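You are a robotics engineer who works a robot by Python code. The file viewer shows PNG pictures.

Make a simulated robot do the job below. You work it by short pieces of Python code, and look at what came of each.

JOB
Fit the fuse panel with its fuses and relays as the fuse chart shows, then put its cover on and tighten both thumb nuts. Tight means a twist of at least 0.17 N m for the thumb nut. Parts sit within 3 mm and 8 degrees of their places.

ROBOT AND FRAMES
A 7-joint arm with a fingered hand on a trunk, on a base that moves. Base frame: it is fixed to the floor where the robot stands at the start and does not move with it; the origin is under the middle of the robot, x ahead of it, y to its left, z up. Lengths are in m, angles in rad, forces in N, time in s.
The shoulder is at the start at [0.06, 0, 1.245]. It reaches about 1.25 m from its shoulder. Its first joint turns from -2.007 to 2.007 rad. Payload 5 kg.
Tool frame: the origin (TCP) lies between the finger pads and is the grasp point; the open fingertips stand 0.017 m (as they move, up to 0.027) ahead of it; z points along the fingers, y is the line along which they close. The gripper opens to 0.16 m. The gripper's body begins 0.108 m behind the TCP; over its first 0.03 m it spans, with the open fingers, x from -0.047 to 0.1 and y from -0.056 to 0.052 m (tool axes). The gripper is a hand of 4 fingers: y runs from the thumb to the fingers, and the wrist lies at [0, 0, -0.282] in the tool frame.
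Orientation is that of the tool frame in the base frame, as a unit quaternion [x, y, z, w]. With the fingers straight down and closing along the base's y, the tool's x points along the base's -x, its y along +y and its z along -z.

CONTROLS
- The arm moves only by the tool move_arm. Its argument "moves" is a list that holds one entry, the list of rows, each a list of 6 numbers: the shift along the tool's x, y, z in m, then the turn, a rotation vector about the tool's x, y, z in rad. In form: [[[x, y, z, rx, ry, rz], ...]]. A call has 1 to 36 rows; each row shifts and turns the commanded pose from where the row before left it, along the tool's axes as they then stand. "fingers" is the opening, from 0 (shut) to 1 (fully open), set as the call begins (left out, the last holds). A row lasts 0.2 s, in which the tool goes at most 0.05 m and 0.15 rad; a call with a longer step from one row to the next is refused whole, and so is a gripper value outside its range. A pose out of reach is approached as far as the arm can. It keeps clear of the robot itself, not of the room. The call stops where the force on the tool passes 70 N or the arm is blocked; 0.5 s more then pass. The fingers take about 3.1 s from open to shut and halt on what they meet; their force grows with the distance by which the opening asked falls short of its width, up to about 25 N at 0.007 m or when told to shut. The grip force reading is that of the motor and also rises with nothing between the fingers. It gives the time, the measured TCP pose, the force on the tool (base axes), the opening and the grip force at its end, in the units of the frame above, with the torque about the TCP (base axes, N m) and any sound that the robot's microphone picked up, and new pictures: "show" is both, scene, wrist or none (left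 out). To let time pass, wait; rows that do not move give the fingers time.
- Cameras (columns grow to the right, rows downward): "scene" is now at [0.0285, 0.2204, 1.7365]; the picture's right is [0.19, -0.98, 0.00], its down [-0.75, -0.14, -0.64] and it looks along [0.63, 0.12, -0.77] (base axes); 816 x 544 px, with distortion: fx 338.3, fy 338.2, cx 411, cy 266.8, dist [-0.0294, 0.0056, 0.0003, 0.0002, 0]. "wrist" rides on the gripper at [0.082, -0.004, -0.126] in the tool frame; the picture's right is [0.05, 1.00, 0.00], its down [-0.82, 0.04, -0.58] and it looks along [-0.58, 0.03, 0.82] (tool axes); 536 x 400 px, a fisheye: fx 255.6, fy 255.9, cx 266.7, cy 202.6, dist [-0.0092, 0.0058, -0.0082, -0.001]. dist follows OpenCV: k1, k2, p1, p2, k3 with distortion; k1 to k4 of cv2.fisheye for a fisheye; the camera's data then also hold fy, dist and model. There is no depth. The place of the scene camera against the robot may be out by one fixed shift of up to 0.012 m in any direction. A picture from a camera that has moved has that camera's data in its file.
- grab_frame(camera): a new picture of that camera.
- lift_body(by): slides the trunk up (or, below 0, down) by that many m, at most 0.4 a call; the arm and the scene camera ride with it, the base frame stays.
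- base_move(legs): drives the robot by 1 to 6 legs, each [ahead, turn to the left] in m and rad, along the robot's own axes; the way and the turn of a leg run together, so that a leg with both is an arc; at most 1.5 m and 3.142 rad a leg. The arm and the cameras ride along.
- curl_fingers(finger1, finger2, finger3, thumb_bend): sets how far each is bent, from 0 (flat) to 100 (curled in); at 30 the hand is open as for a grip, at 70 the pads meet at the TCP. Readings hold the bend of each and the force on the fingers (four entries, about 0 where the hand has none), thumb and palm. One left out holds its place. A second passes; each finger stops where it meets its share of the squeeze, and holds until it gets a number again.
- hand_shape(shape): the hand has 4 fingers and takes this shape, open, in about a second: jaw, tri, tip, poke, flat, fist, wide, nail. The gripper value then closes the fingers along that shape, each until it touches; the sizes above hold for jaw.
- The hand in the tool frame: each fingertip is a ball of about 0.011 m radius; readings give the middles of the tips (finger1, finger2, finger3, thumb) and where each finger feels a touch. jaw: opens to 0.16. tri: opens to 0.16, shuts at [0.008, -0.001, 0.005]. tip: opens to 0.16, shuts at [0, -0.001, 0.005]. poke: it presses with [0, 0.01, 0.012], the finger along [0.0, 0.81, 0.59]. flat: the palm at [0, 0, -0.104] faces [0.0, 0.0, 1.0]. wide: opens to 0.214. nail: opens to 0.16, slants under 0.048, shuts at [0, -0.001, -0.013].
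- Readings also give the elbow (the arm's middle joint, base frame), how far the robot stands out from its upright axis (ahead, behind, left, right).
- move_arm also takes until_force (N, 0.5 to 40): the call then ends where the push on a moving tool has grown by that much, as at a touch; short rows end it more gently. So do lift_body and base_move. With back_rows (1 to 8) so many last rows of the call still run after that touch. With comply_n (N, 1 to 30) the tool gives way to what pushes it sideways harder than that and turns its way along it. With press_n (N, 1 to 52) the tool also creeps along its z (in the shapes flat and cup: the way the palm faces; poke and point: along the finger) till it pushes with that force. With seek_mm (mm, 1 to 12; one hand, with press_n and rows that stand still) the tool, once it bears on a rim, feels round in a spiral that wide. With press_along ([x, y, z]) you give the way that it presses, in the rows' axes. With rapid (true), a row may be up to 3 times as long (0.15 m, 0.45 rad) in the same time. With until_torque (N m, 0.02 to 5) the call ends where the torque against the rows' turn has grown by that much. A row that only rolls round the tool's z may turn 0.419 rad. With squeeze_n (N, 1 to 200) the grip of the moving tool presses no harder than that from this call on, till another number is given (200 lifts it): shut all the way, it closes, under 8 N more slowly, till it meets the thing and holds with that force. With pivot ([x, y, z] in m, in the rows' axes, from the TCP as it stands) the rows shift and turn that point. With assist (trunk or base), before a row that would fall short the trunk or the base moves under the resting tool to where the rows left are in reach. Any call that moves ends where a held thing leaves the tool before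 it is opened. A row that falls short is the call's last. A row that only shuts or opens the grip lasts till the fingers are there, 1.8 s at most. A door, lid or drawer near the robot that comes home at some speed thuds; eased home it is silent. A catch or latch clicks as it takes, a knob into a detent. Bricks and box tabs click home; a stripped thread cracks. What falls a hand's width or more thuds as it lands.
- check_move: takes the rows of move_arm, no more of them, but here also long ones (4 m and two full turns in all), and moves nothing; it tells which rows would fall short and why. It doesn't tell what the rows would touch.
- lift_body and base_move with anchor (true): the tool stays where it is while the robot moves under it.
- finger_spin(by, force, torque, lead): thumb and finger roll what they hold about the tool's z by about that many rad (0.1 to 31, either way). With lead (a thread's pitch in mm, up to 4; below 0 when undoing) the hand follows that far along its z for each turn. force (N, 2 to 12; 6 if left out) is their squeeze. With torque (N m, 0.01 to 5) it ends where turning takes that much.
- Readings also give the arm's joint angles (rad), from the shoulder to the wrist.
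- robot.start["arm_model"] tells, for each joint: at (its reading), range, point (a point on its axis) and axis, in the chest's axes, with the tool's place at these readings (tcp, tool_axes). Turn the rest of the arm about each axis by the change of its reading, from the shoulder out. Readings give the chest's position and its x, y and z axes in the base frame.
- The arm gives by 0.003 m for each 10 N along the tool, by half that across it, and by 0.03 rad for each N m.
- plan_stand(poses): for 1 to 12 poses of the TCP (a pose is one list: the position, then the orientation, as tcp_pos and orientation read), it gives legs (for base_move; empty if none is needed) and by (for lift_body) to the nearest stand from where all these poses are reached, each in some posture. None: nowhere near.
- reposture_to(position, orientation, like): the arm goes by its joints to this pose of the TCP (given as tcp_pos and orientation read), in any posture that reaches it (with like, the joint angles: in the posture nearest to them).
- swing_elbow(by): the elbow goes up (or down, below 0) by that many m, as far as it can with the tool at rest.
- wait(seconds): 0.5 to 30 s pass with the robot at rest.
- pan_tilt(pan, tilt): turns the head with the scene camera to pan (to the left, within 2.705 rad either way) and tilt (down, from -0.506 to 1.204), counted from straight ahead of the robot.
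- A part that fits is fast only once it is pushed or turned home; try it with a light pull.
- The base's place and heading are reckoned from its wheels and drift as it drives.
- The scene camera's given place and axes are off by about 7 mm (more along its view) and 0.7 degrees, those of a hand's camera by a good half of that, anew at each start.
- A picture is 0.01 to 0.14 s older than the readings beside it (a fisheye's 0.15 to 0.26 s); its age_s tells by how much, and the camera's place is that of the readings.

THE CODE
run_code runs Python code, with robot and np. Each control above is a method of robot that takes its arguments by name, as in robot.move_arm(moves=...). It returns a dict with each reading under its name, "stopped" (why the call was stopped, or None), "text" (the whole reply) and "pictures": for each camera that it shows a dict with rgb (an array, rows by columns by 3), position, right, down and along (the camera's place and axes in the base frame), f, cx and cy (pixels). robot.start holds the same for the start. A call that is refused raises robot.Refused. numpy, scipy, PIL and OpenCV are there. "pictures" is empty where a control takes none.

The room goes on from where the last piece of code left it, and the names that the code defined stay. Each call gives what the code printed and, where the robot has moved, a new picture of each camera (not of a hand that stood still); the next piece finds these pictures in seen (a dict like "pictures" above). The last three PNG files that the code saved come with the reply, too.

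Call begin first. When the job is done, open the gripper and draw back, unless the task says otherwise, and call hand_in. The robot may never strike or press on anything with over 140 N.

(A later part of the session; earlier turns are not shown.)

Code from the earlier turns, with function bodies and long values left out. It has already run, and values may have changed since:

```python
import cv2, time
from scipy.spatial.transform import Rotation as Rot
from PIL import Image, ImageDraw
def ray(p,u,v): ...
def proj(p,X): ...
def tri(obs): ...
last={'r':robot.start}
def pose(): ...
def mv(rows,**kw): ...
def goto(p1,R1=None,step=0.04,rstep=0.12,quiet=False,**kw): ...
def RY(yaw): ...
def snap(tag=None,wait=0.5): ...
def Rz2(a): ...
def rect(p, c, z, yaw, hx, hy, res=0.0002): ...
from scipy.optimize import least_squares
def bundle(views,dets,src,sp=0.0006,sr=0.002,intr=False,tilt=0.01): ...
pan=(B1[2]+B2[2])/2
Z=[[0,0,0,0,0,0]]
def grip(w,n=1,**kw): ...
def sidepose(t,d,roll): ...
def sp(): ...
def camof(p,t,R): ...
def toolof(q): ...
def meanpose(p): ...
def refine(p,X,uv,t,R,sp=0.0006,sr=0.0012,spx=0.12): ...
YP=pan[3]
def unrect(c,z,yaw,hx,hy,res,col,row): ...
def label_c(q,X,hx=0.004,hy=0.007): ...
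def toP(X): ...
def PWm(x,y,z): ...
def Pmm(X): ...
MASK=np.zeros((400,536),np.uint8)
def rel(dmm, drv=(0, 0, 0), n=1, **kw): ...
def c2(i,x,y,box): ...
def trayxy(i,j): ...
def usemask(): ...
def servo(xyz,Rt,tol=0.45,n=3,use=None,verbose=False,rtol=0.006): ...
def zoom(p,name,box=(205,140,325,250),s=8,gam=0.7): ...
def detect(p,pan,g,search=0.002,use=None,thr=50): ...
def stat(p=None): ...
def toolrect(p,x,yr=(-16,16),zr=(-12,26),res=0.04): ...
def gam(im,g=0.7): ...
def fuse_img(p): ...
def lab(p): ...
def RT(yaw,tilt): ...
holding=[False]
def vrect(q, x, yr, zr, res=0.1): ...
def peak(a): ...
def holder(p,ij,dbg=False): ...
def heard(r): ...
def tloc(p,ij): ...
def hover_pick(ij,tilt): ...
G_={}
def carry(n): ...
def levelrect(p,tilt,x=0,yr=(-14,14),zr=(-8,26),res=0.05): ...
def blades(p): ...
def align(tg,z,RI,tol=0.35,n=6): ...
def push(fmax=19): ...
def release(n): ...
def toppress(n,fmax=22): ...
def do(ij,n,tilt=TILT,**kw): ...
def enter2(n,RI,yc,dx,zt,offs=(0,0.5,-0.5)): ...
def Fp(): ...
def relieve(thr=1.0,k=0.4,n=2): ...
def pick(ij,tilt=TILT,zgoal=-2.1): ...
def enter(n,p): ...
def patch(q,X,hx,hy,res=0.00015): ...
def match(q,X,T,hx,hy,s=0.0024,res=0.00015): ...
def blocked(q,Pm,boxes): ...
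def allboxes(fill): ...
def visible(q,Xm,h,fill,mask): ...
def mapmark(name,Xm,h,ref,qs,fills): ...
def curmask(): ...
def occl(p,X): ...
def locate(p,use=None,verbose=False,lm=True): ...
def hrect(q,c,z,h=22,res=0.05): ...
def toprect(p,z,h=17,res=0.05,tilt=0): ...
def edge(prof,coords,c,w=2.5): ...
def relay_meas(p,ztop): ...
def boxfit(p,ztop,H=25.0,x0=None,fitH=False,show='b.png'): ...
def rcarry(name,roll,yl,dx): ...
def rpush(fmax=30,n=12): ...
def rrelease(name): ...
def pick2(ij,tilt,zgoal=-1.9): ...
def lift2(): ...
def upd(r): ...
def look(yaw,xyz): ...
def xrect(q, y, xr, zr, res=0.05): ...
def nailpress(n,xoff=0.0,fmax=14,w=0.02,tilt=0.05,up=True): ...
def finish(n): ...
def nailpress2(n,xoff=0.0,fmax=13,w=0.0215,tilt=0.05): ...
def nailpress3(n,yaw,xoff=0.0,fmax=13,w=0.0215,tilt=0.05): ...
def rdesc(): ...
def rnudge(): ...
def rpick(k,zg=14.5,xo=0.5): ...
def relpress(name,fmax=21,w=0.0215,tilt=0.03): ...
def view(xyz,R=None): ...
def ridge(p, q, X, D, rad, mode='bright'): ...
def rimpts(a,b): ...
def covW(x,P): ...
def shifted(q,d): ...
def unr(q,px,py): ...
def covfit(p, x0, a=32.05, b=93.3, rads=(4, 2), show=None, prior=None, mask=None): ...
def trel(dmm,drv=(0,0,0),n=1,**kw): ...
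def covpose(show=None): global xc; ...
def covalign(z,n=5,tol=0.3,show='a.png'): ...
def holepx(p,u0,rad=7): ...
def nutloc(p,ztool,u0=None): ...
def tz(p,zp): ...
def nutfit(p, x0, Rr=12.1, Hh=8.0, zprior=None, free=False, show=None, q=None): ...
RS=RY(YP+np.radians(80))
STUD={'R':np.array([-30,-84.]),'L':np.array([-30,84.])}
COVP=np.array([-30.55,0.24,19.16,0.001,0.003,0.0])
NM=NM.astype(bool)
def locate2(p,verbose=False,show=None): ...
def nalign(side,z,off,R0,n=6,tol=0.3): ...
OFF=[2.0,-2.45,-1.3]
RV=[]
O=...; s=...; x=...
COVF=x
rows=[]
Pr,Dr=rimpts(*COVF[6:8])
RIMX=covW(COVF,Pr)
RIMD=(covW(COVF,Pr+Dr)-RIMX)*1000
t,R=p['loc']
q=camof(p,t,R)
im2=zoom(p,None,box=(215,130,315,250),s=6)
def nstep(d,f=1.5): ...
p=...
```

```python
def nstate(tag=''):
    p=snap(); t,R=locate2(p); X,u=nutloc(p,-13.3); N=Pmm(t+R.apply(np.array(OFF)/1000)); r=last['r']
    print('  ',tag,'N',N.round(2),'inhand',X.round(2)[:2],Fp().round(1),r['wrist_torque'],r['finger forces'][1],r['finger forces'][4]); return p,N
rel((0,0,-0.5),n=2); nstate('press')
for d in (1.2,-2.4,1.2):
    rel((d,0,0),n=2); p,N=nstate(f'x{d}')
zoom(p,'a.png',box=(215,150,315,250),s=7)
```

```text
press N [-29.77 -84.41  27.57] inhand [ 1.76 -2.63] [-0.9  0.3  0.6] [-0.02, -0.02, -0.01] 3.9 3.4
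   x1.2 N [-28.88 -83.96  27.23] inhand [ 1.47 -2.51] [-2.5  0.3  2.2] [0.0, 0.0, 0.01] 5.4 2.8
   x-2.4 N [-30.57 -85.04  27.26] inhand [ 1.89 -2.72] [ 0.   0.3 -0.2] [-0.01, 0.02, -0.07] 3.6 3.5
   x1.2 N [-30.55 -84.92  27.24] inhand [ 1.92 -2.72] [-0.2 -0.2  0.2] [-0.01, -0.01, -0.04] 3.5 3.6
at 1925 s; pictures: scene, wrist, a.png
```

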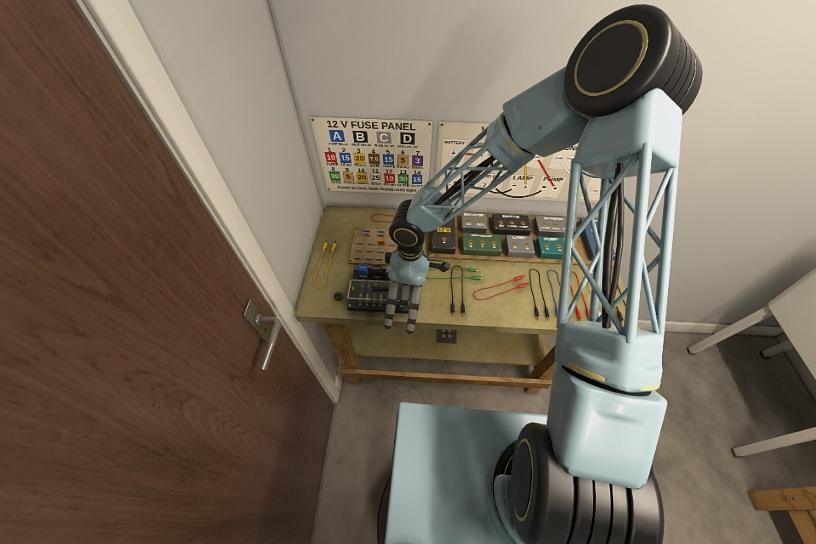

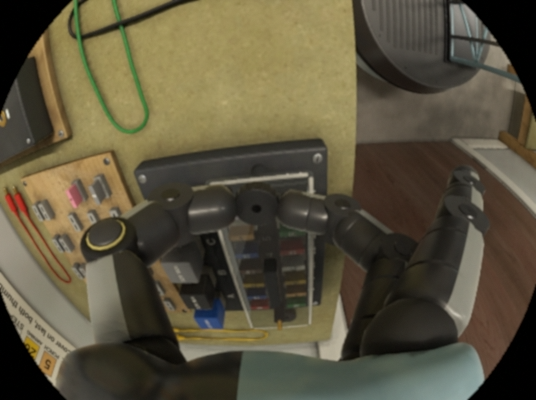

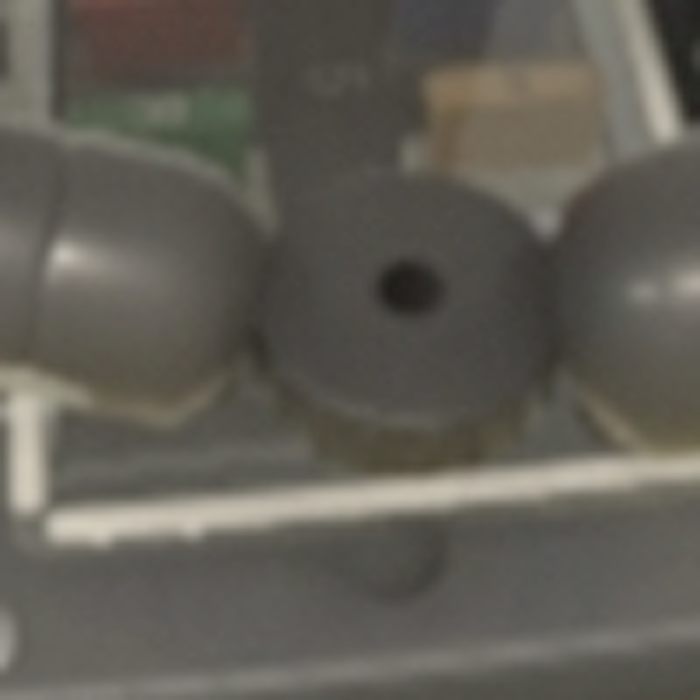

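```python
for k in range(6):
    F=Fp(); d=np.where(np.abs(F[:2])>0.6,np.clip(F[:2]*0.5,-0.7,0.7),0)
    r=rel((d[0],d[1],-0.8 if F[2]<1.8 else 0),n=2); p,N=nstate(str(d.round(1)))
    F=Fp()
    if F[2]>1.8 and np.abs(F[:2]).max()<0.7: break
zoom(p,'a.png',box=(215,150,315,250),s=7)
```

```text
[0. 0.] N [-29.78 -84.57  26.95] inhand [ 1.92 -2.62] [-1.   0.3  0.3] [0.02, 0.03, 0.02] 4.5 2.8
   [-0.5  0. ] N [-30.33 -84.71  25.84] inhand [ 2.39 -2.61] [-1.5  1.7  0. ] [-0.03, -0.02, 0.0] 4.0 2.3
   [-0.7  0.7] N [-31.29 -84.25  25.38] inhand [ 2.64 -2.96] [-0.7  0.2 -0.2] [0.03, 0.02, 0.03] 3.4 3.3
   [-0.3  0. ] N [-30.69 -83.53  23.88] inhand [ 2.55 -2.68] [-0.7  0.1  0.7] [0.04, -0.03, 0.02] 3.6 2.8
   [-0.3  0. ] N [-31.48 -83.59  23.51] inhand [ 2.28 -3.28] [ 1.2 -0.1  1.2] [0.01, -0.01, 0.03] 3.1 4.5
   [0.6 0. ] N [-31.13 -83.26  22.51] inhand [ 1.79 -3.09] [-0.2  0.1  3.2] [0.02, -0.03, 0.02] 4.0 3.8
at 1932 s; pictures: scene, wrist, a.png
```

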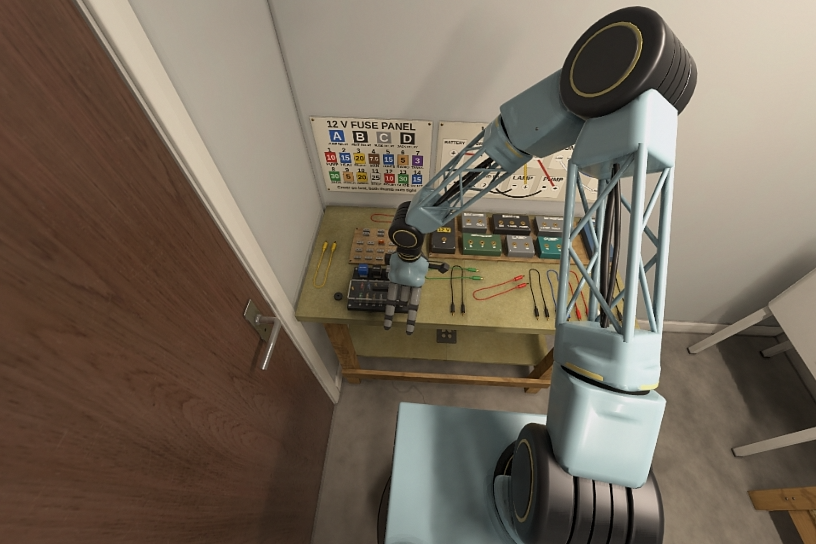

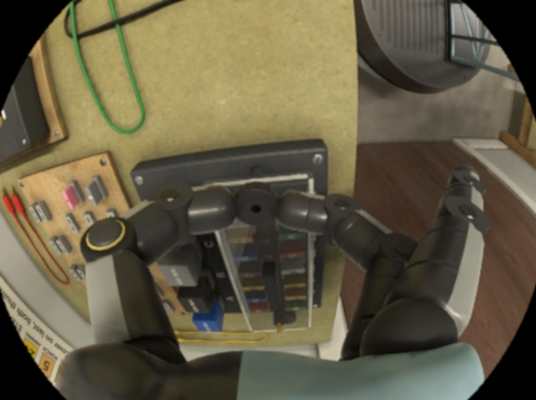

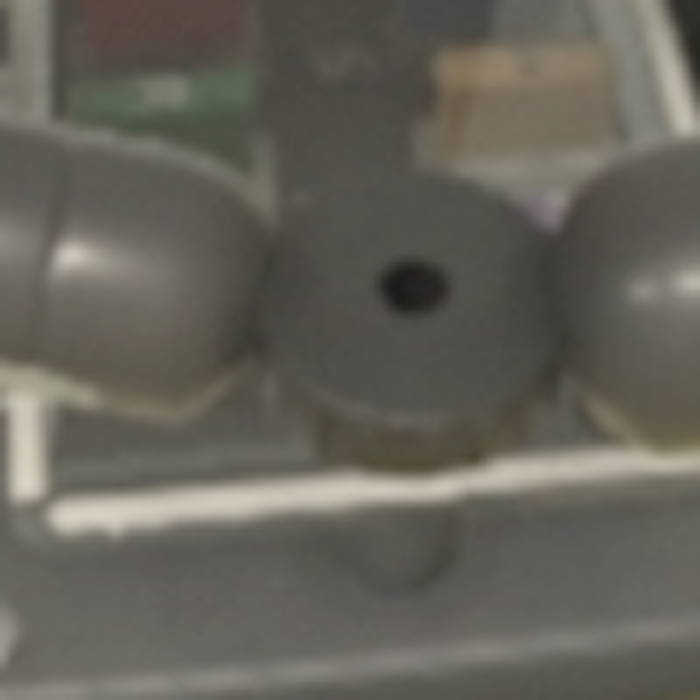

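```python
r=mv([[0,0,0,0,0,0.08]]*10,pivot=[0.0019,-0.0029,0],until_torque=0.12); print(r['text'][:900]); p,N=nstate('turned')
zoom(p,'a.png',box=(215,150,315,250),s=7)
```

```text
t: 1934.8
tcp_pos: [0.623, 0.4201, 0.897]
orientation: [-0.409, 0.913, 0.003, 0.001]
ft_force: [2.1, 1.6, 2.3]
wrist_torque: [-0.03, 0.01, 0.0]
gripper_width: 0.1396
gripper_force: 3.8
shape: fingers
bend: [0.0, 72.0, 0.0, 54.0]
finger forces: [0.0, 3.8, 0.0, 0.0, 4.2, 0.0]
fingertips: [[0.0303, 0.126, -0.0166], [0.0001, 0.0174, -0.0112], [-0.0303, 0.1251, -0.0155], [-0.0004, -0.0261, -0.0149]]
touch: [-, [0.0017, 0.0104, -0.0121], -, [0.0026, -0.0146, -0.0138]]
joint angles: [-0.01, 0.792, 0.555, 2.108, -0.908, 0.492, -0.944]
elbow: [0.5602, 0.1816, 1.5711]
joints allow a turn about the tool's z of: [5.76, -2.269]
trunk travel left (down, up): [-0.602, 0.388]
robot x, y, heading: [0.1417, 0.0647, 0.208]
stands out: [0.613, 0.31, 0.387, 0.35]
chest position: [0.1379, 0.0676, 1.247]
chest axes: [[0.9796, 0.2011, -0.0001], [-0.2011, 0.9796, -0.0003], [0.0001, 0.0003, 1.0]]
head pan, tilt: 
   turned N [-29.54 -82.85  21.98] inhand [ 2.08 -3.01] [2.  1.5 1.3] [-0.01, 0.03, 0.02] 3.7 4.3
at 1935 s; pictures: scene, wrist, a.png
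```

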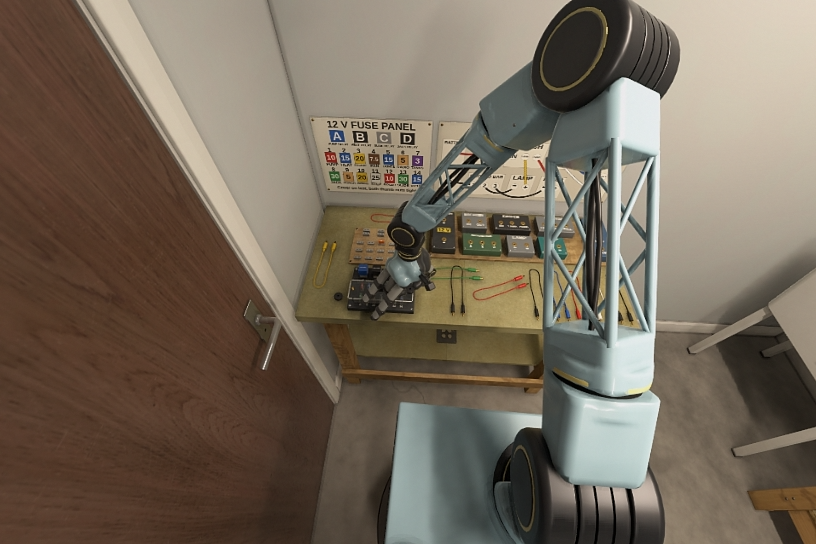

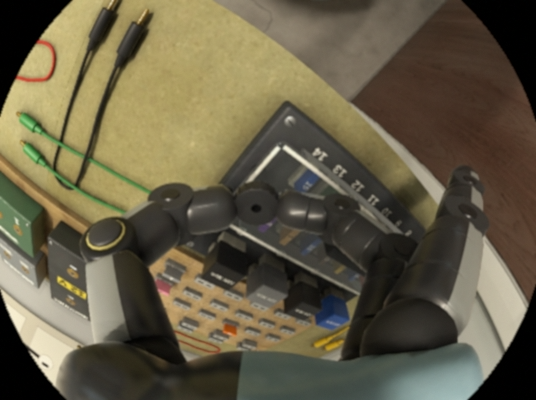

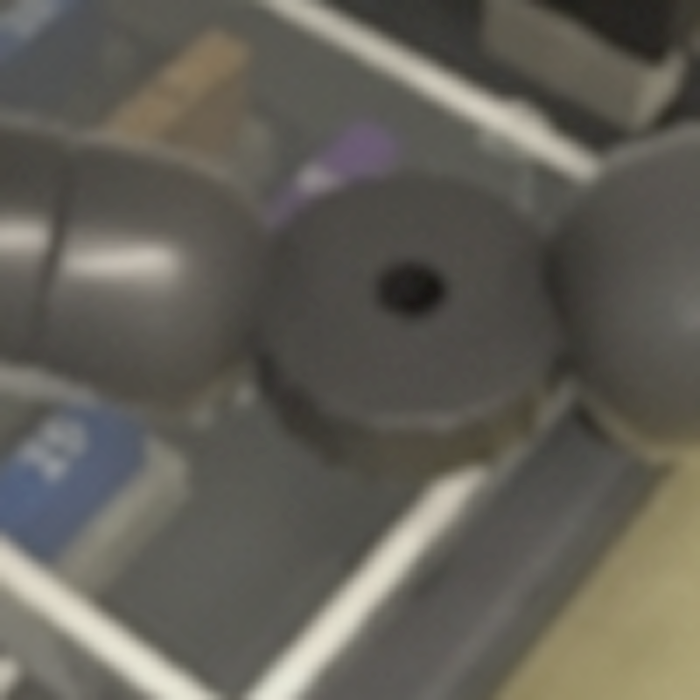

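```python
relieve(1.0,0.4,2); grip(0.034,n=4,squeeze_n=200); holding[0]=False; stat()
rel((0,0,20),n=4)
def nutz(side,p,u0z=34):
    t,R=locate2(p); q=camof(p,t,R); s=STUD[side]
    u,_=holepx(p,proj(q,PWm(s[0],s[1],u0z)[None])[0])
    f=lambda z:(proj(q,PWm(s[0],s[1],z[0])[None])[0]-u)
    r=least_squares(f,[u0z]); return round(r.x[0],2),r.fun.round(2)
goto(PWm(-30,-84,45),RS,step=0.01,rstep=0.1,quiet=True); p=snap(); print(nutz('R',p))
goto(PWm(-30,-100,45),RS,step=0.01,quiet=True); p=snap(); print(nutz('R',p)); z1=zoom(p,None,box=(215,150,315,250),s=7)
goto(PWm(-30,-84,45),RS,step=0.01,quiet=True)
def talign(side,z,R0,off=(0.0,-1.0),n=5,tol=0.4):
    return nalign(side,z,[off[0],off[1],0],R0,n=n,tol=tol)
p,N=talign('R',27,RS,n=2); p,N=talign('R',21.5,RS,n=3); print(nutz('R',p)); stat()
Image.fromarray(np.hstack([z1,zoom(p,None,box=(215,150,315,250),s=7)])).save('a.png')
```

```text
relieve [2.  1.5 1.3] -> [-0.9  0.3  0.6]
  F [-0.35, 0.01, 0.27] T [0.02, -0.03, 0.01] ff [0.0, 0.0, 0.0, 0.1, 0.0, 0.0] gf 0.0 w 0.0342 bend [1.0, 66.0, 2.0, 51.0] touch None 
(np.float64(35.61), array([-0.5 , -0.02]))
(np.float64(35.06), array([-0.78, -0.01]))
  nut bottom [-29.94 -85.2   45.22] rim 35 er [ 0.001 -0.002 -0.004] [-0.4  0.1  0. ]
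  nut bottom [-29.12 -84.11  27.34] rim 32 er [ 0.002 -0.002 -0.001] [ 0.2  0.3 -0.1]
  nut bottom [-29.96 -84.13  27.11] rim 35 er [ 0.001 -0.001 -0.001] [ 0.3 -0.   0.1]
  nut bottom [-29.93 -84.12  27.09] rim 35 er [ 0.002 -0.001 -0.002] [0.1 0.1 0.1]
  nut bottom [-30.56 -84.06  21.91] rim 31 er [ 0.002 -0.001 -0.002] [-0.5  0.3 -0.2]
  nut bottom [-30.08 -85.4   21.68] rim 33 er [ 0.001 -0.001 -0.003] [-0.5  0.1  0.2]
  nut bottom [-29.89 -84.42  21.4 ] rim 32 er [ 0.001 -0.001 -0.003] [0.1 0.2 0. ]
(np.float64(34.49), array([-0.78, -0.03]))
  F [0.0, 0.21, 0.04] T [-0.04, 0.01, 0.0] ff [0.0, 0.0, 0.0, 0.1, 0.0, 0.0] gf 0.1 w 0.0342 bend [1.0, 66.0, 2.0, 51.0] touch None
at 1951 s; pictures: scene, wrist, a.png
```

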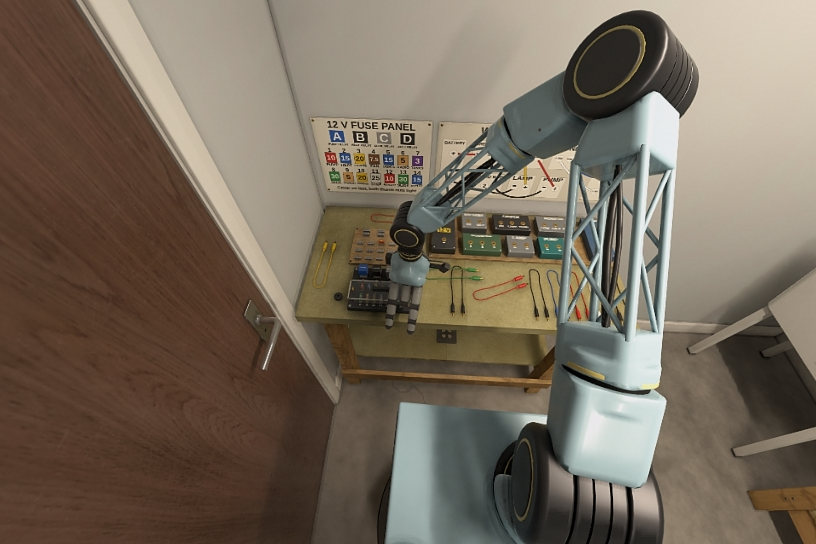

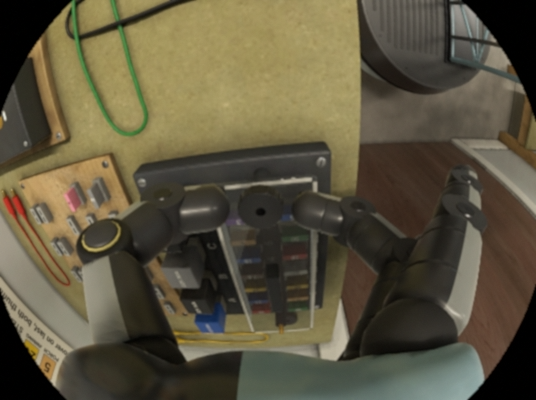

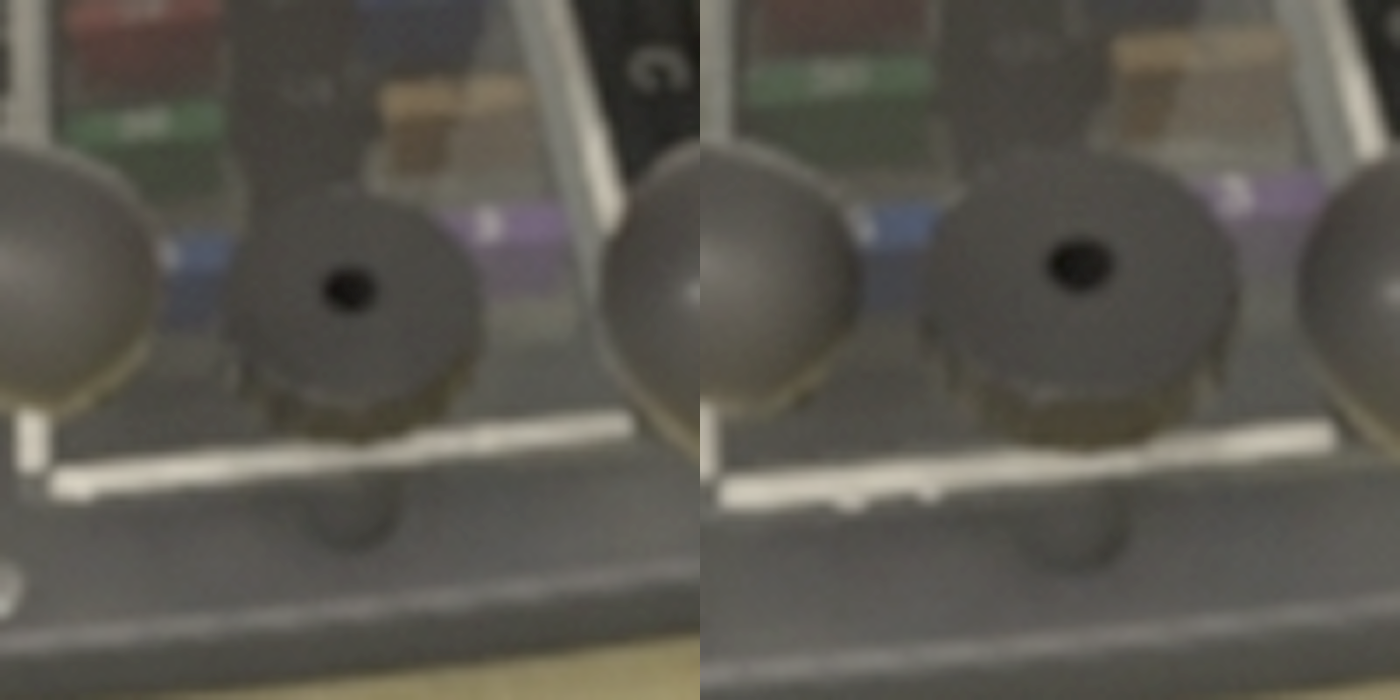

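```python
r=upd(robot.finger_spin(by=3.14,force=5,torque=0.1)); print(r['text'])
p=snap(); print(nutz('R',p)); print(Pmm(p['loc'][0]).round(2)); stat(); zoom(p,'a.png',box=(215,150,315,250),s=7)
```

```text
t: 1967.8
tcp_pos: [0.6224, 0.4175, 0.895]
orientation: [-0.432, 0.902, 0.0, -0.002]
ft_force: [-1.3, 0.1, 1.1]
mean force: [-0.73, -0.06, 0.44]
wrist_torque: [0.1, 0.04, 0.12]
gripper_width: 0.0281
gripper_force: 0.0
shape: nail
bend: [22.0, 69.0, 15.0, 53.0]
finger forces: [0.1, 0.0, 1.6, 0.0, 0.0, 0.0]
fingertips: [[0.0303, 0.1005, 0.0007], [-0.0003, 0.0236, -0.0122], [-0.0308, 0.1078, -0.0003], [-0.0005, -0.027, -0.0148]]
touch: [-, -, [-0.0368, 0.101, 0.0026], -]
joint angles: [-0.01, 0.794, 0.553, 2.11, -0.906, 0.496, -1.0]
elbow: [0.5656, 0.1804, 1.5706]
trunk travel left (down, up): [-0.602, 0.388]
robot x, y, heading: [0.1417, 0.0647, 0.208]
stands out: [0.616, 0.31, 0.367, 0.35]
chest position: [0.1392, 0.0657, 1.2478]
chest axes: [[0.9796, 0.2011, 0.0], [-0.2011, 0.9796, -0.0002], [0.0, 0.0002, 1.0]]
head pan, tilt: [0.099, 0.948]
fingers rolled: 1.344
strokes: 2
stopped: the twist at the wrist rose to the torque asked for
(np.float64(32.38), array([-2.37, -0.14]))
[-29.9  -79.81  15.07]
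  F [-1.41, 0.37, 0.66] T [0.05, 0.05, 0.09] ff [0.1, 0.1, 1.2, 0.0, 0.1, 0.1] gf 0.1 w 0.0277 bend [22.0, 69.0, 15.0, 53.0] touch [None, None, [-0.0382, 0.1013, 0.0027], None]
at 1968 s; pictures: scene, wrist, a.png
```

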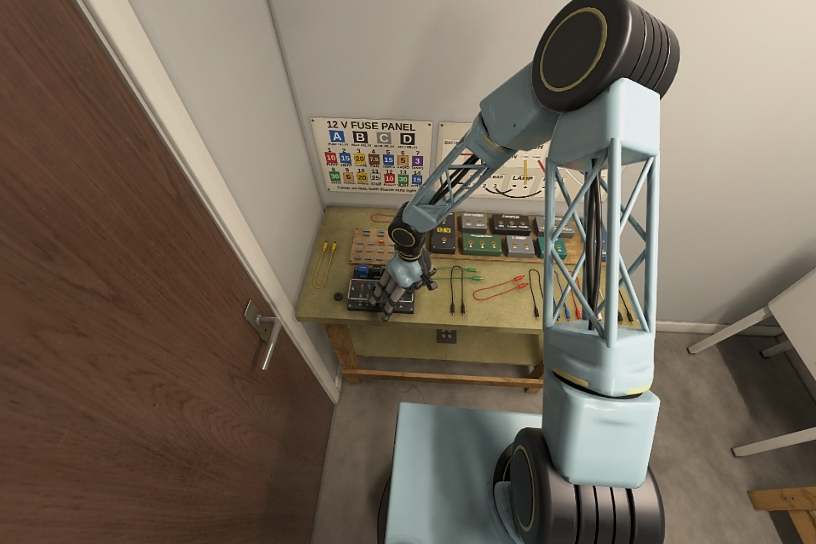

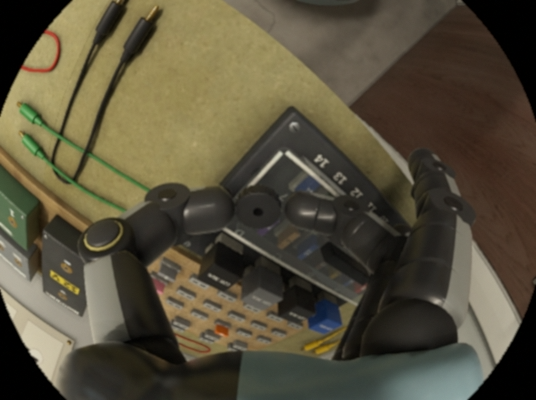

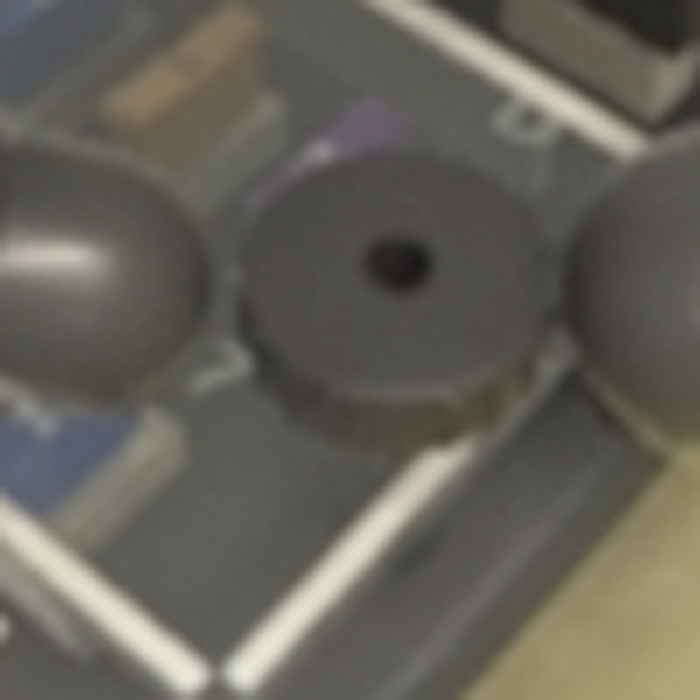

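```python
grip(0.034,n=8,squeeze_n=200); stat(); print(last['r']['fingertips'])
rel((0,0,3),n=2); r=mv([[0,0,0,0,0,-0.1]]*7,until_force=3); print(r['stopped'])
p,N=talign('R',22,RS,n=2); print(nutz('R',p))
q=camof(p,np.zeros(3),Rot.identity())
for nm,(u,v),xs in [('thumb IP',(163,193),(11,15)),('thumb MP',(103,235),(14,19)),('finger DIP',(355,207),(9,12))]:
    o,d=ray(q,u,v)
    print(nm,[((o+d*(x_/1000-o[0])/d[0])*1000).round(1) for x_ in xs])
Image.fromarray(cv2.resize(gam(p['rgb'][150:300,70:400],0.55),None,fx=4,fy=4,interpolation=cv2.INTER_CUBIC)).save('a.png')
```

```text
F [-0.17, 0.08, -0.05] T [-0.03, -0.01, 0.0] ff [0.0, 0.0, 0.1, 0.0, 0.0, 0.1] gf 0.1 w 0.0337 bend [1.0, 66.0, 3.0, 51.0] touch None 
[[0.0294, 0.125, -0.0148], [-0.0002, 0.027, -0.0118], [-0.0303, 0.1214, -0.0118], [-0.0001, -0.0297, -0.0139]]
None
  nut bottom [-31.4  -82.76  23.42] rim 33 er [ 0.002 -0.002  0.046] [ 0.  -0.1  0. ]
  nut bottom [-30.07 -84.46  21.93] rim 33 er [ 0.002 -0.002  0.005] [0.  0.1 0.3]
  nut bottom [-30.09 -84.42  21.97] rim 30 er [ 0.002 -0.002  0.005] [-0.2  0.2  0.1]
(np.float64(33.9), array([-3.52, -0.12]))
thumb IP [array([ 11. , -54.1, -15.8]), array([ 15. , -51.3, -21.8])]
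thumb MP [array([ 14. , -70.7, -55.6]), array([ 19. , -65.9, -60.5])]
finger DIP [array([  9. ,  51.3, -17.8]), array([ 12. ,  49.2, -22.1])]
at 1976 s; pictures: scene, wrist, a.png
```

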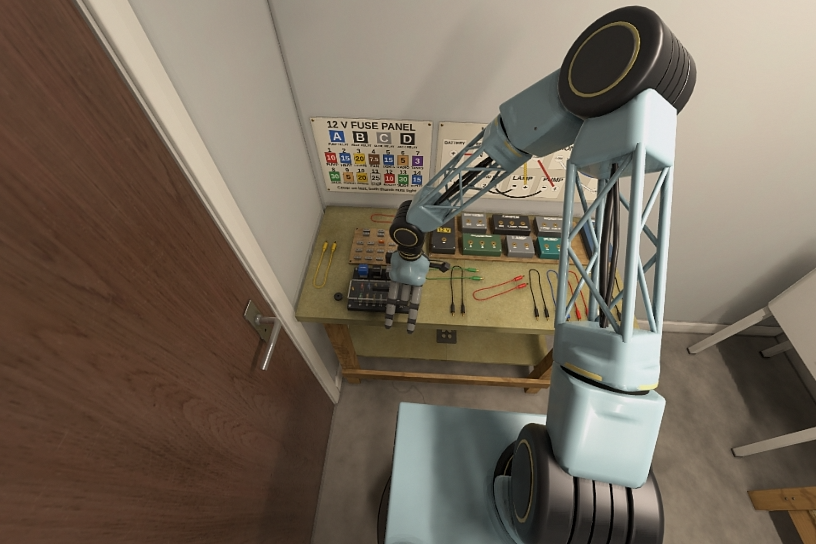

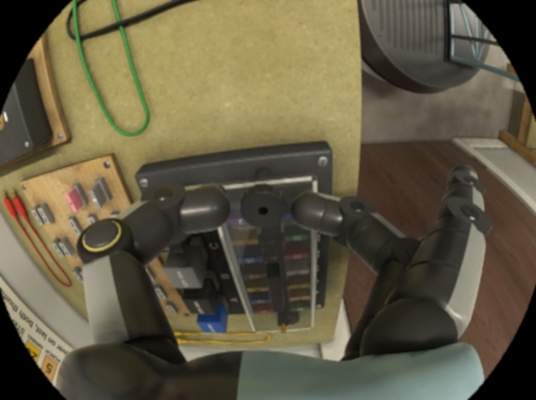

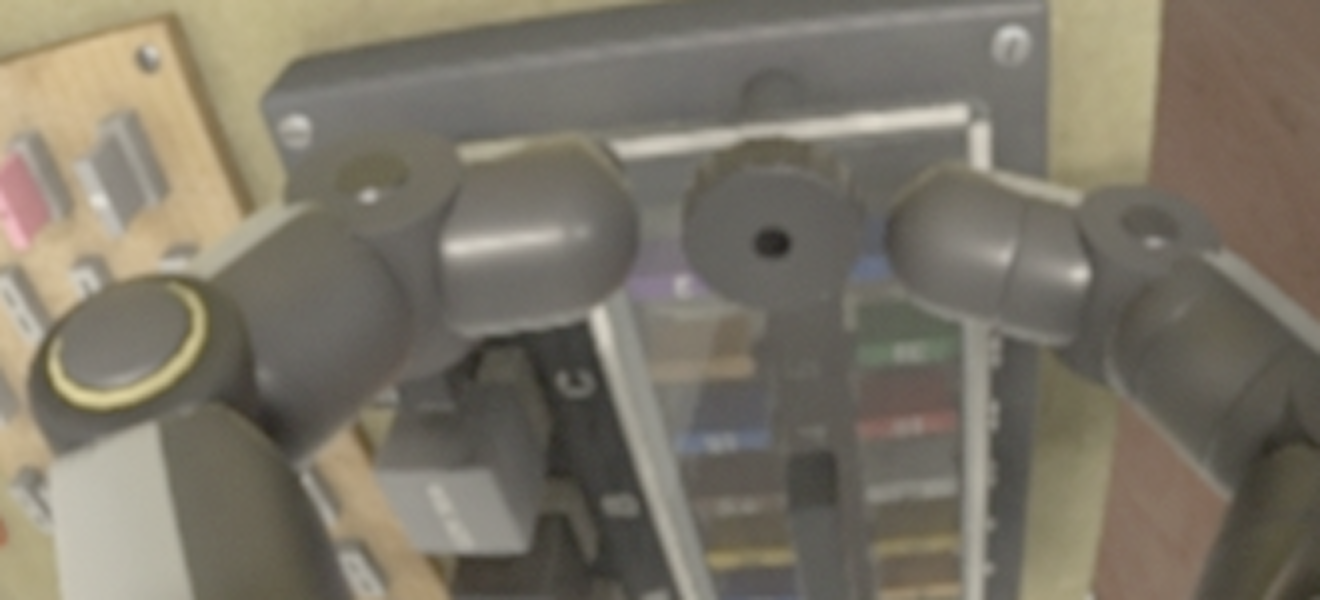

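```python
TURN={'R':2.1,'L':0}
def yawd():
    _,R=pose(); v=Rz2(YP).T@R.apply([0,1,0])[:2]; return np.degrees(np.arctan2(-v[0],v[1]))
def centre(side,R0,z,ntop,tgt=(0.3,-1.5),n=3,tol=0.5):
    for k in range(n+1):
        p=snap(); t,R=locate2(p); zt=Pmm(t)[2]; X,u=nutloc(p,zt-ntop); e=np.r_[X[0]-tgt[0],X[1]-tgt[1],zt-z]; er=(R.inv()*R0).as_rotvec()
        if (np.abs(e[:2]).max()<tol and abs(e[2])<0.6 and np.abs(er).max()<0.02) or k==n: break
        if abs(e[2])<0.4: e[2]=0
        trel(e*(1 if k<1 else 0.75),er if np.abs(er).max()>0.008 else (0,0,0),n=2)
    return p,X,zt
def stroke(side,R0,ang=1.0,sq=6,w=0.018,tq=0.1,z=20.7,ntop=33.8,wopen=0.031):
    p,X,zt=centre(side,R0,z,ntop); nz=nutz(side,p)
    grip(w,n=1,squeeze_n=sq); upd(robot.wait(seconds=0.5)); upd(robot.curl_fingers(finger1=0,finger3=0)); mv(Z*1,squeeze_n=200)
    p=snap(); r=last['r']; X,u=nutloc(p,zt-ntop); T0=r['wrist_torque'][2]; ff=r['finger forces']; y0=yawd()
    n=int(round(ang/0.08)); r=mv([[0,0,0,0,0,ang/n]]*n,pivot=[X[0]/1000,X[1]/1000,0],until_torque=tq); st=r['stopped']
    r=upd(robot.wait(seconds=0.6)); d=np.radians(y0-yawd()); TURN[side]+=d
    print(f'z {zt:.1f} nutz {nz[0]} {nz[1]} X {X[:2].round(1)} grip {ff[1]},{ff[4]} turned {d:.2f} total {TURN[side]:.1f} F',Fp().round(1),'T',T0,r['wrist_torque'],r['finger forces'],st)
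    if st: return True
    grip(wopen,n=3); r=mv([[0,0,0,0,0,-d/8]]*8,pivot=[X[0]/1000,X[1]/1000,0],until_force=3)
    if r['stopped']: print('back stopped',r['stopped'],r.get('touch')); return True
    return False
for i in range(3):
    if stroke('R',RS): break
p=snap(); zoom(p,'a.png',box=(215,150,315,250),s=7)
```

```text
z 20.6 nutz 34.58 [-3.32 -0.17] X [-0.1 -1.3] grip 4.7,3.9 turned 0.99 total 3.1 F [ 1.9 -0.5 -0.3] T -0.04 [-0.01, 0.02, 0.04] [0.1, 3.4, 0.0, 0.1, 4.8, 0.0] None
z 20.8 nutz 34.55 [-3.28 -0.2 ] X [-0.1 -1.5] grip 5.3,6.0 turned 0.77 total 3.9 F [ 1.5 -0.6  0.4] T 0.02 [0.0, 0.01, 0.02] [0.0, 4.8, 0.2, 0.1, 6.1, 0.0] stopped in row 11: the torque grew by the amount asked; the commanded pose is now the measured one
at 1998 s; pictures: scene, wrist, a.png
```

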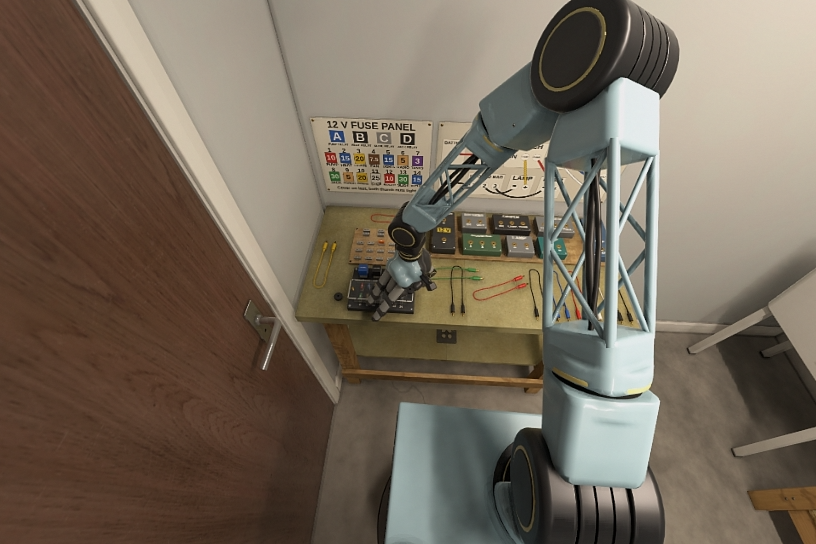

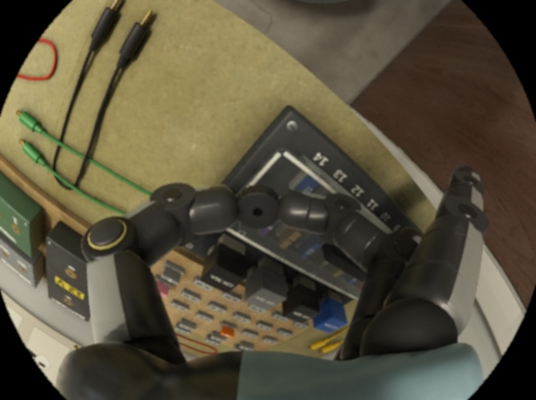

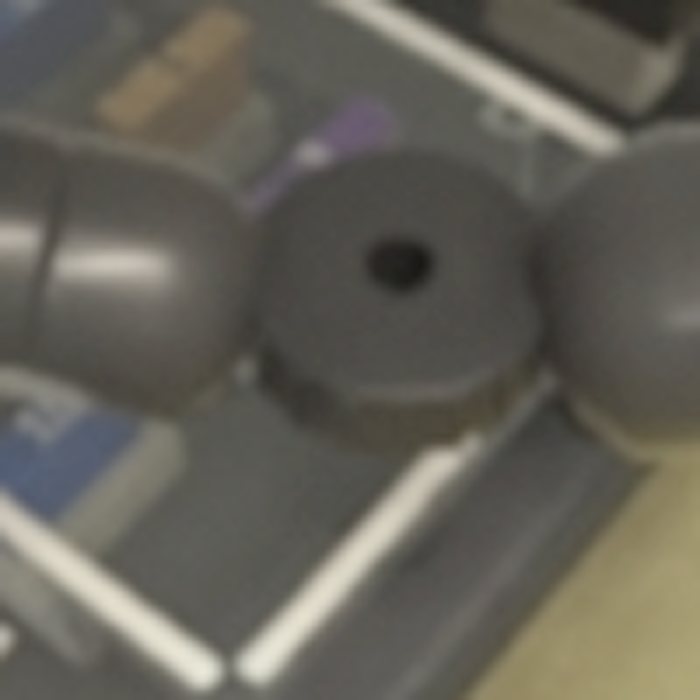

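```python
print(last['r']['fingertips'],last['r']['touch'],last['r']['bend'])
def turn(ang,X,step=0.08,**kw):
    _,R=pose(); ax=R.inv().apply([0,0,-1.]); n=max(1,int(round(abs(ang)/step)))
    return mv([[0,0,0]+[float(v) for v in ax*ang/n]]*n,pivot=[float(X[0])/1000,float(X[1])/1000,-0.012],**kw)
def stroke(side,R0,ang=1.0,sq=6,w=0.018,tq=0.1,z=21.0,ntop=33.8,wopen=0.031,tgt=(0.3,-1.5)):
    p,X,zt=centre(side,R0,z,ntop,tgt=tgt); nz=nutz(side,p)
    grip(w,n=1,squeeze_n=sq); upd(robot.wait(seconds=0.5)); upd(robot.curl_fingers(finger1=0,finger3=0)); mv(Z*1,squeeze_n=200)
    p=snap(); r=last['r']; X,u=nutloc(p,zt-ntop); T0=r['wrist_torque'][2]; ff=r['finger forces']; y0=yawd(); G_['X']=X
    r=turn(ang,X,until_torque=tq); st=r['stopped']
    r=upd(robot.wait(seconds=0.6)); d=np.radians(y0-yawd()); TURN[side]+=d
    print(f'z {zt:.1f} nutz {nz[0]} {nz[1]} X {X[:2].round(1)} grip {ff[1]},{ff[4]} turned {d:.2f} total {TURN[side]:.1f} F',Fp().round(1),'T',T0,r['wrist_torque'],r['finger forces'],st)
    if st: return True
    grip(wopen,n=3); r=turn(-d,X,step=0.125,until_force=3)
    if r['stopped']: print('back stopped',r['stopped'],r.get('touch')); return True
    return False
grip(0.031,n=4); rel((0,0,1),n=1); r=turn(-0.77,[0,-1.5],step=0.12,until_force=3); print(r['stopped'])
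RS=RT(YP+np.radians(80),-0.035)
for i in range(6):
    if stroke('R',RS,ang=0.95): break
p=snap(); zoom(p,'a.png',box=(215,150,315,250),s=7)
```

```text
[[0.0304, 0.1262, -0.0166], [-0.0002, 0.0199, -0.0119], [-0.0298, 0.1119, -0.0056], [-0.0005, -0.0247, -0.0135]] [None, [-0.0005, 0.011, -0.0123], None, [0.0011, -0.0146, -0.014]] [0.0, 71.0, 11.0, 55.0]
None
z 20.9 nutz 35.2 [-4.03 -0.02] X [ 0.6 -1.6] grip 4.0,4.7 turned 0.95 total 4.8 F [ 1.  -0.6  0.5] T 0.0 [0.0, 0.02, 0.04] [0.0, 3.9, 0.0, 0.1, 4.9, 0.0] None
z 21.0 nutz 35.17 [-4.36 -0.05] X [ 0.9 -1.3] grip 4.3,5.2 turned 0.94 total 5.7 F [ 0.8 -0.7  0.7] T 0.04 [-0.01, 0.0, -0.02] [0.0, 4.1, 0.0, 0.0, 5.6, 0.1] None
z 21.1 nutz 34.52 [-3.93 -0.02] X [ 0.1 -1.5] grip 4.4,5.3 turned 0.94 total 6.7 F [ 0.3 -0.6  0.5] T 0.01 [0.0, 0.0, 0.0] [0.1, 4.9, 0.1, 0.1, 5.6, 0.0] None
z 20.6 nutz 34.09 [-3.42 -0.01] X [ 0.5 -1.9] grip 3.1,5.4 turned 0.94 total 7.6 F [ 1.3 -0.5 -0.2] T -0.02 [0.03, 0.03, 0.02] [0.0, 3.1, 0.0, 0.1, 4.5, 0.1] None
z 21.2 nutz 34.83 [-3.8  -0.03] X [ 0.4 -1.6] grip 4.0,5.1 turned 0.95 total 8.6 F [ 1.2 -1.1 -0.1] T 0.04 [0.05, 0.0, 0.05] [0.0, 4.0, 0.0, 0.0, 5.6, 0.1] None
z 21.4 nutz 34.71 [-3.62 -0.02] X [ 0.6 -1.5] grip 4.8,5.7 turned 0.94 total 9.5 F [-0.   0.1  0.7] T 0.0 [-0.02, 0.02, 0.04] [0.0, 4.8, 0.0, 0.0, 5.5, 0.0] None
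at 2084 s; pictures: scene, wrist, a.png
```

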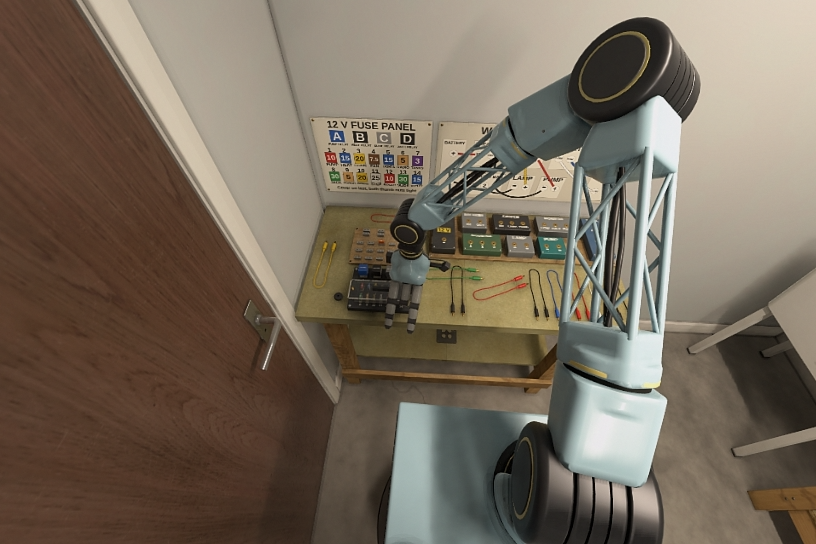

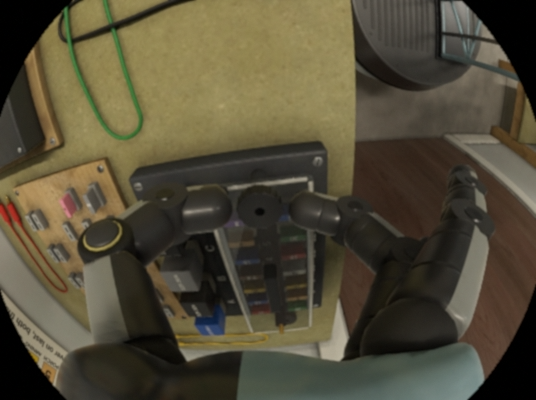

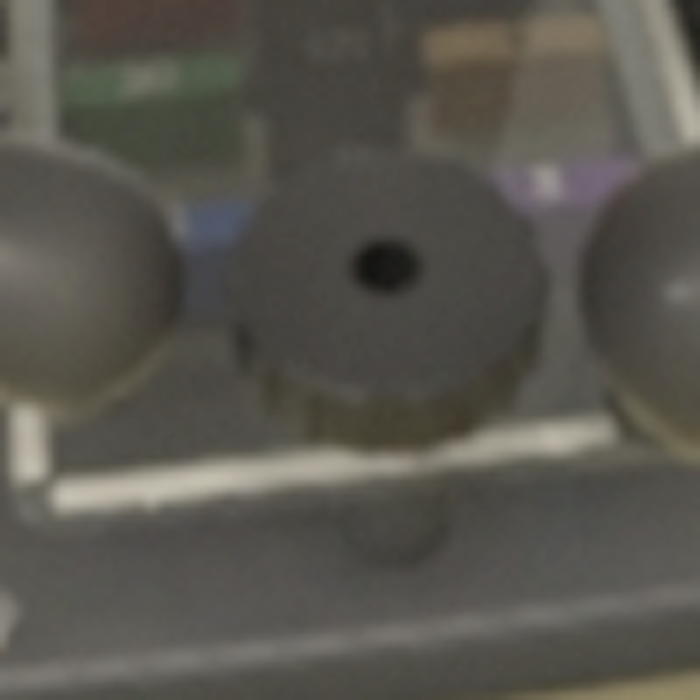

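```python
rel((0,0,25),n=4)
def covmeasure(views):
    RV=[]
    for d,xyz in views:
        goto(PWm(*xyz),RY(YP+np.radians(d)),step=0.025,rstep=0.11,quiet=True); p=snap(); t,R=locate(p,verbose=True); RV.append((p,t,R))
    x=COVF[:6].copy(); P,D=rimpts(*COVF[6:8])
    for rad in (5,2):
        O=[]
        for p,t,R in RV:
            q=camof(p,t,R); X=covW(x,P); o,n,s_=ridge(p,q,X,(covW(x,P+D)-X)*1000,rad); ui=np.clip(np.round(o).astype(int),0,[535,399]); s_=s_*(~NM[ui[:,1],ui[:,0]])*(ui[:,1]>4)*(ui[:,1]<345); O.append((q,o,n,s_))
        f=lambda x:np.concatenate([((proj(q,covW(x,P))-o)*n).sum(1)*s_/0.2 for q,o,n,s_ in O])
        s=least_squares(f,x,loss='soft_l1',x_scale=[1,1,1,.01,.01,.01]);x=s.x
    print('cover',x.round(3),'holes',Pmm(covW(x,np.array([[0,84,0.]]))[0]).round(2),Pmm(covW(x,np.array([[0,-84,0.]]))[0]).round(2))
    return x,[o[0] for o in O]
def setrim(x):
    global RIMX,RIMD
    Pr,Dr=rimpts(*COVF[6:8]); RIMX=covW(x,Pr); RIMD=(covW(x,Pr+Dr)-RIMX)*1000
xcv,QS=covmeasure([(80,(-10,-40,70)),(90,(-10,50,70)),(0,(30,-40,75)),(0,(-10,-20,75))])
ob=[]
for q in (QS[0],QS[2],QS[3]):
    u,_=holepx(q,proj(q,PWm(-30,-84,34)[None])[0]); ob.append((q,u[0],u[1]))
X,e=tri(ob); print('nut top',Pmm(X).round(2),e)
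Image.fromarray(gam(rect(QS[2],PWm(-20,0,0),pan[2]+0.0195,YP,0.06,0.115,0.0002),0.7)).save('a.png')
```

```text
slots 0 marks 10 corr [-0.2  0.4  0.2 -0.8  1.1  0.3] px 0.188 tcp(panel) [-11.48 -41.09  71.57]
slots 0 marks 16 corr [ 0.5  0.1 -0.1 -2.   1.4  1.7] px 0.183 tcp(panel) [-12.05  50.86  68.03]
slots 0 marks 16 corr [ 0.3  0.3  0.3 -0.8  2.3 -1.3] px 0.116 tcp(panel) [ 31.46 -40.35  76.3 ]
slots 0 marks 23 corr [ 0.2 -0.  -0.1 -1.3  0.7  0.2] px 0.116 tcp(panel) [-10.31 -18.44  76.21]
cover [-29.303   0.273  19.528   0.001   0.005   0.   ] holes [-29.33  84.27  19.61] [-29.27 -83.73  19.44]
nut top [-29.96 -84.16  34.02] [0.0002, 0.0002, 0.0]
at 2094 s; pictures: scene, wrist, a.png
```

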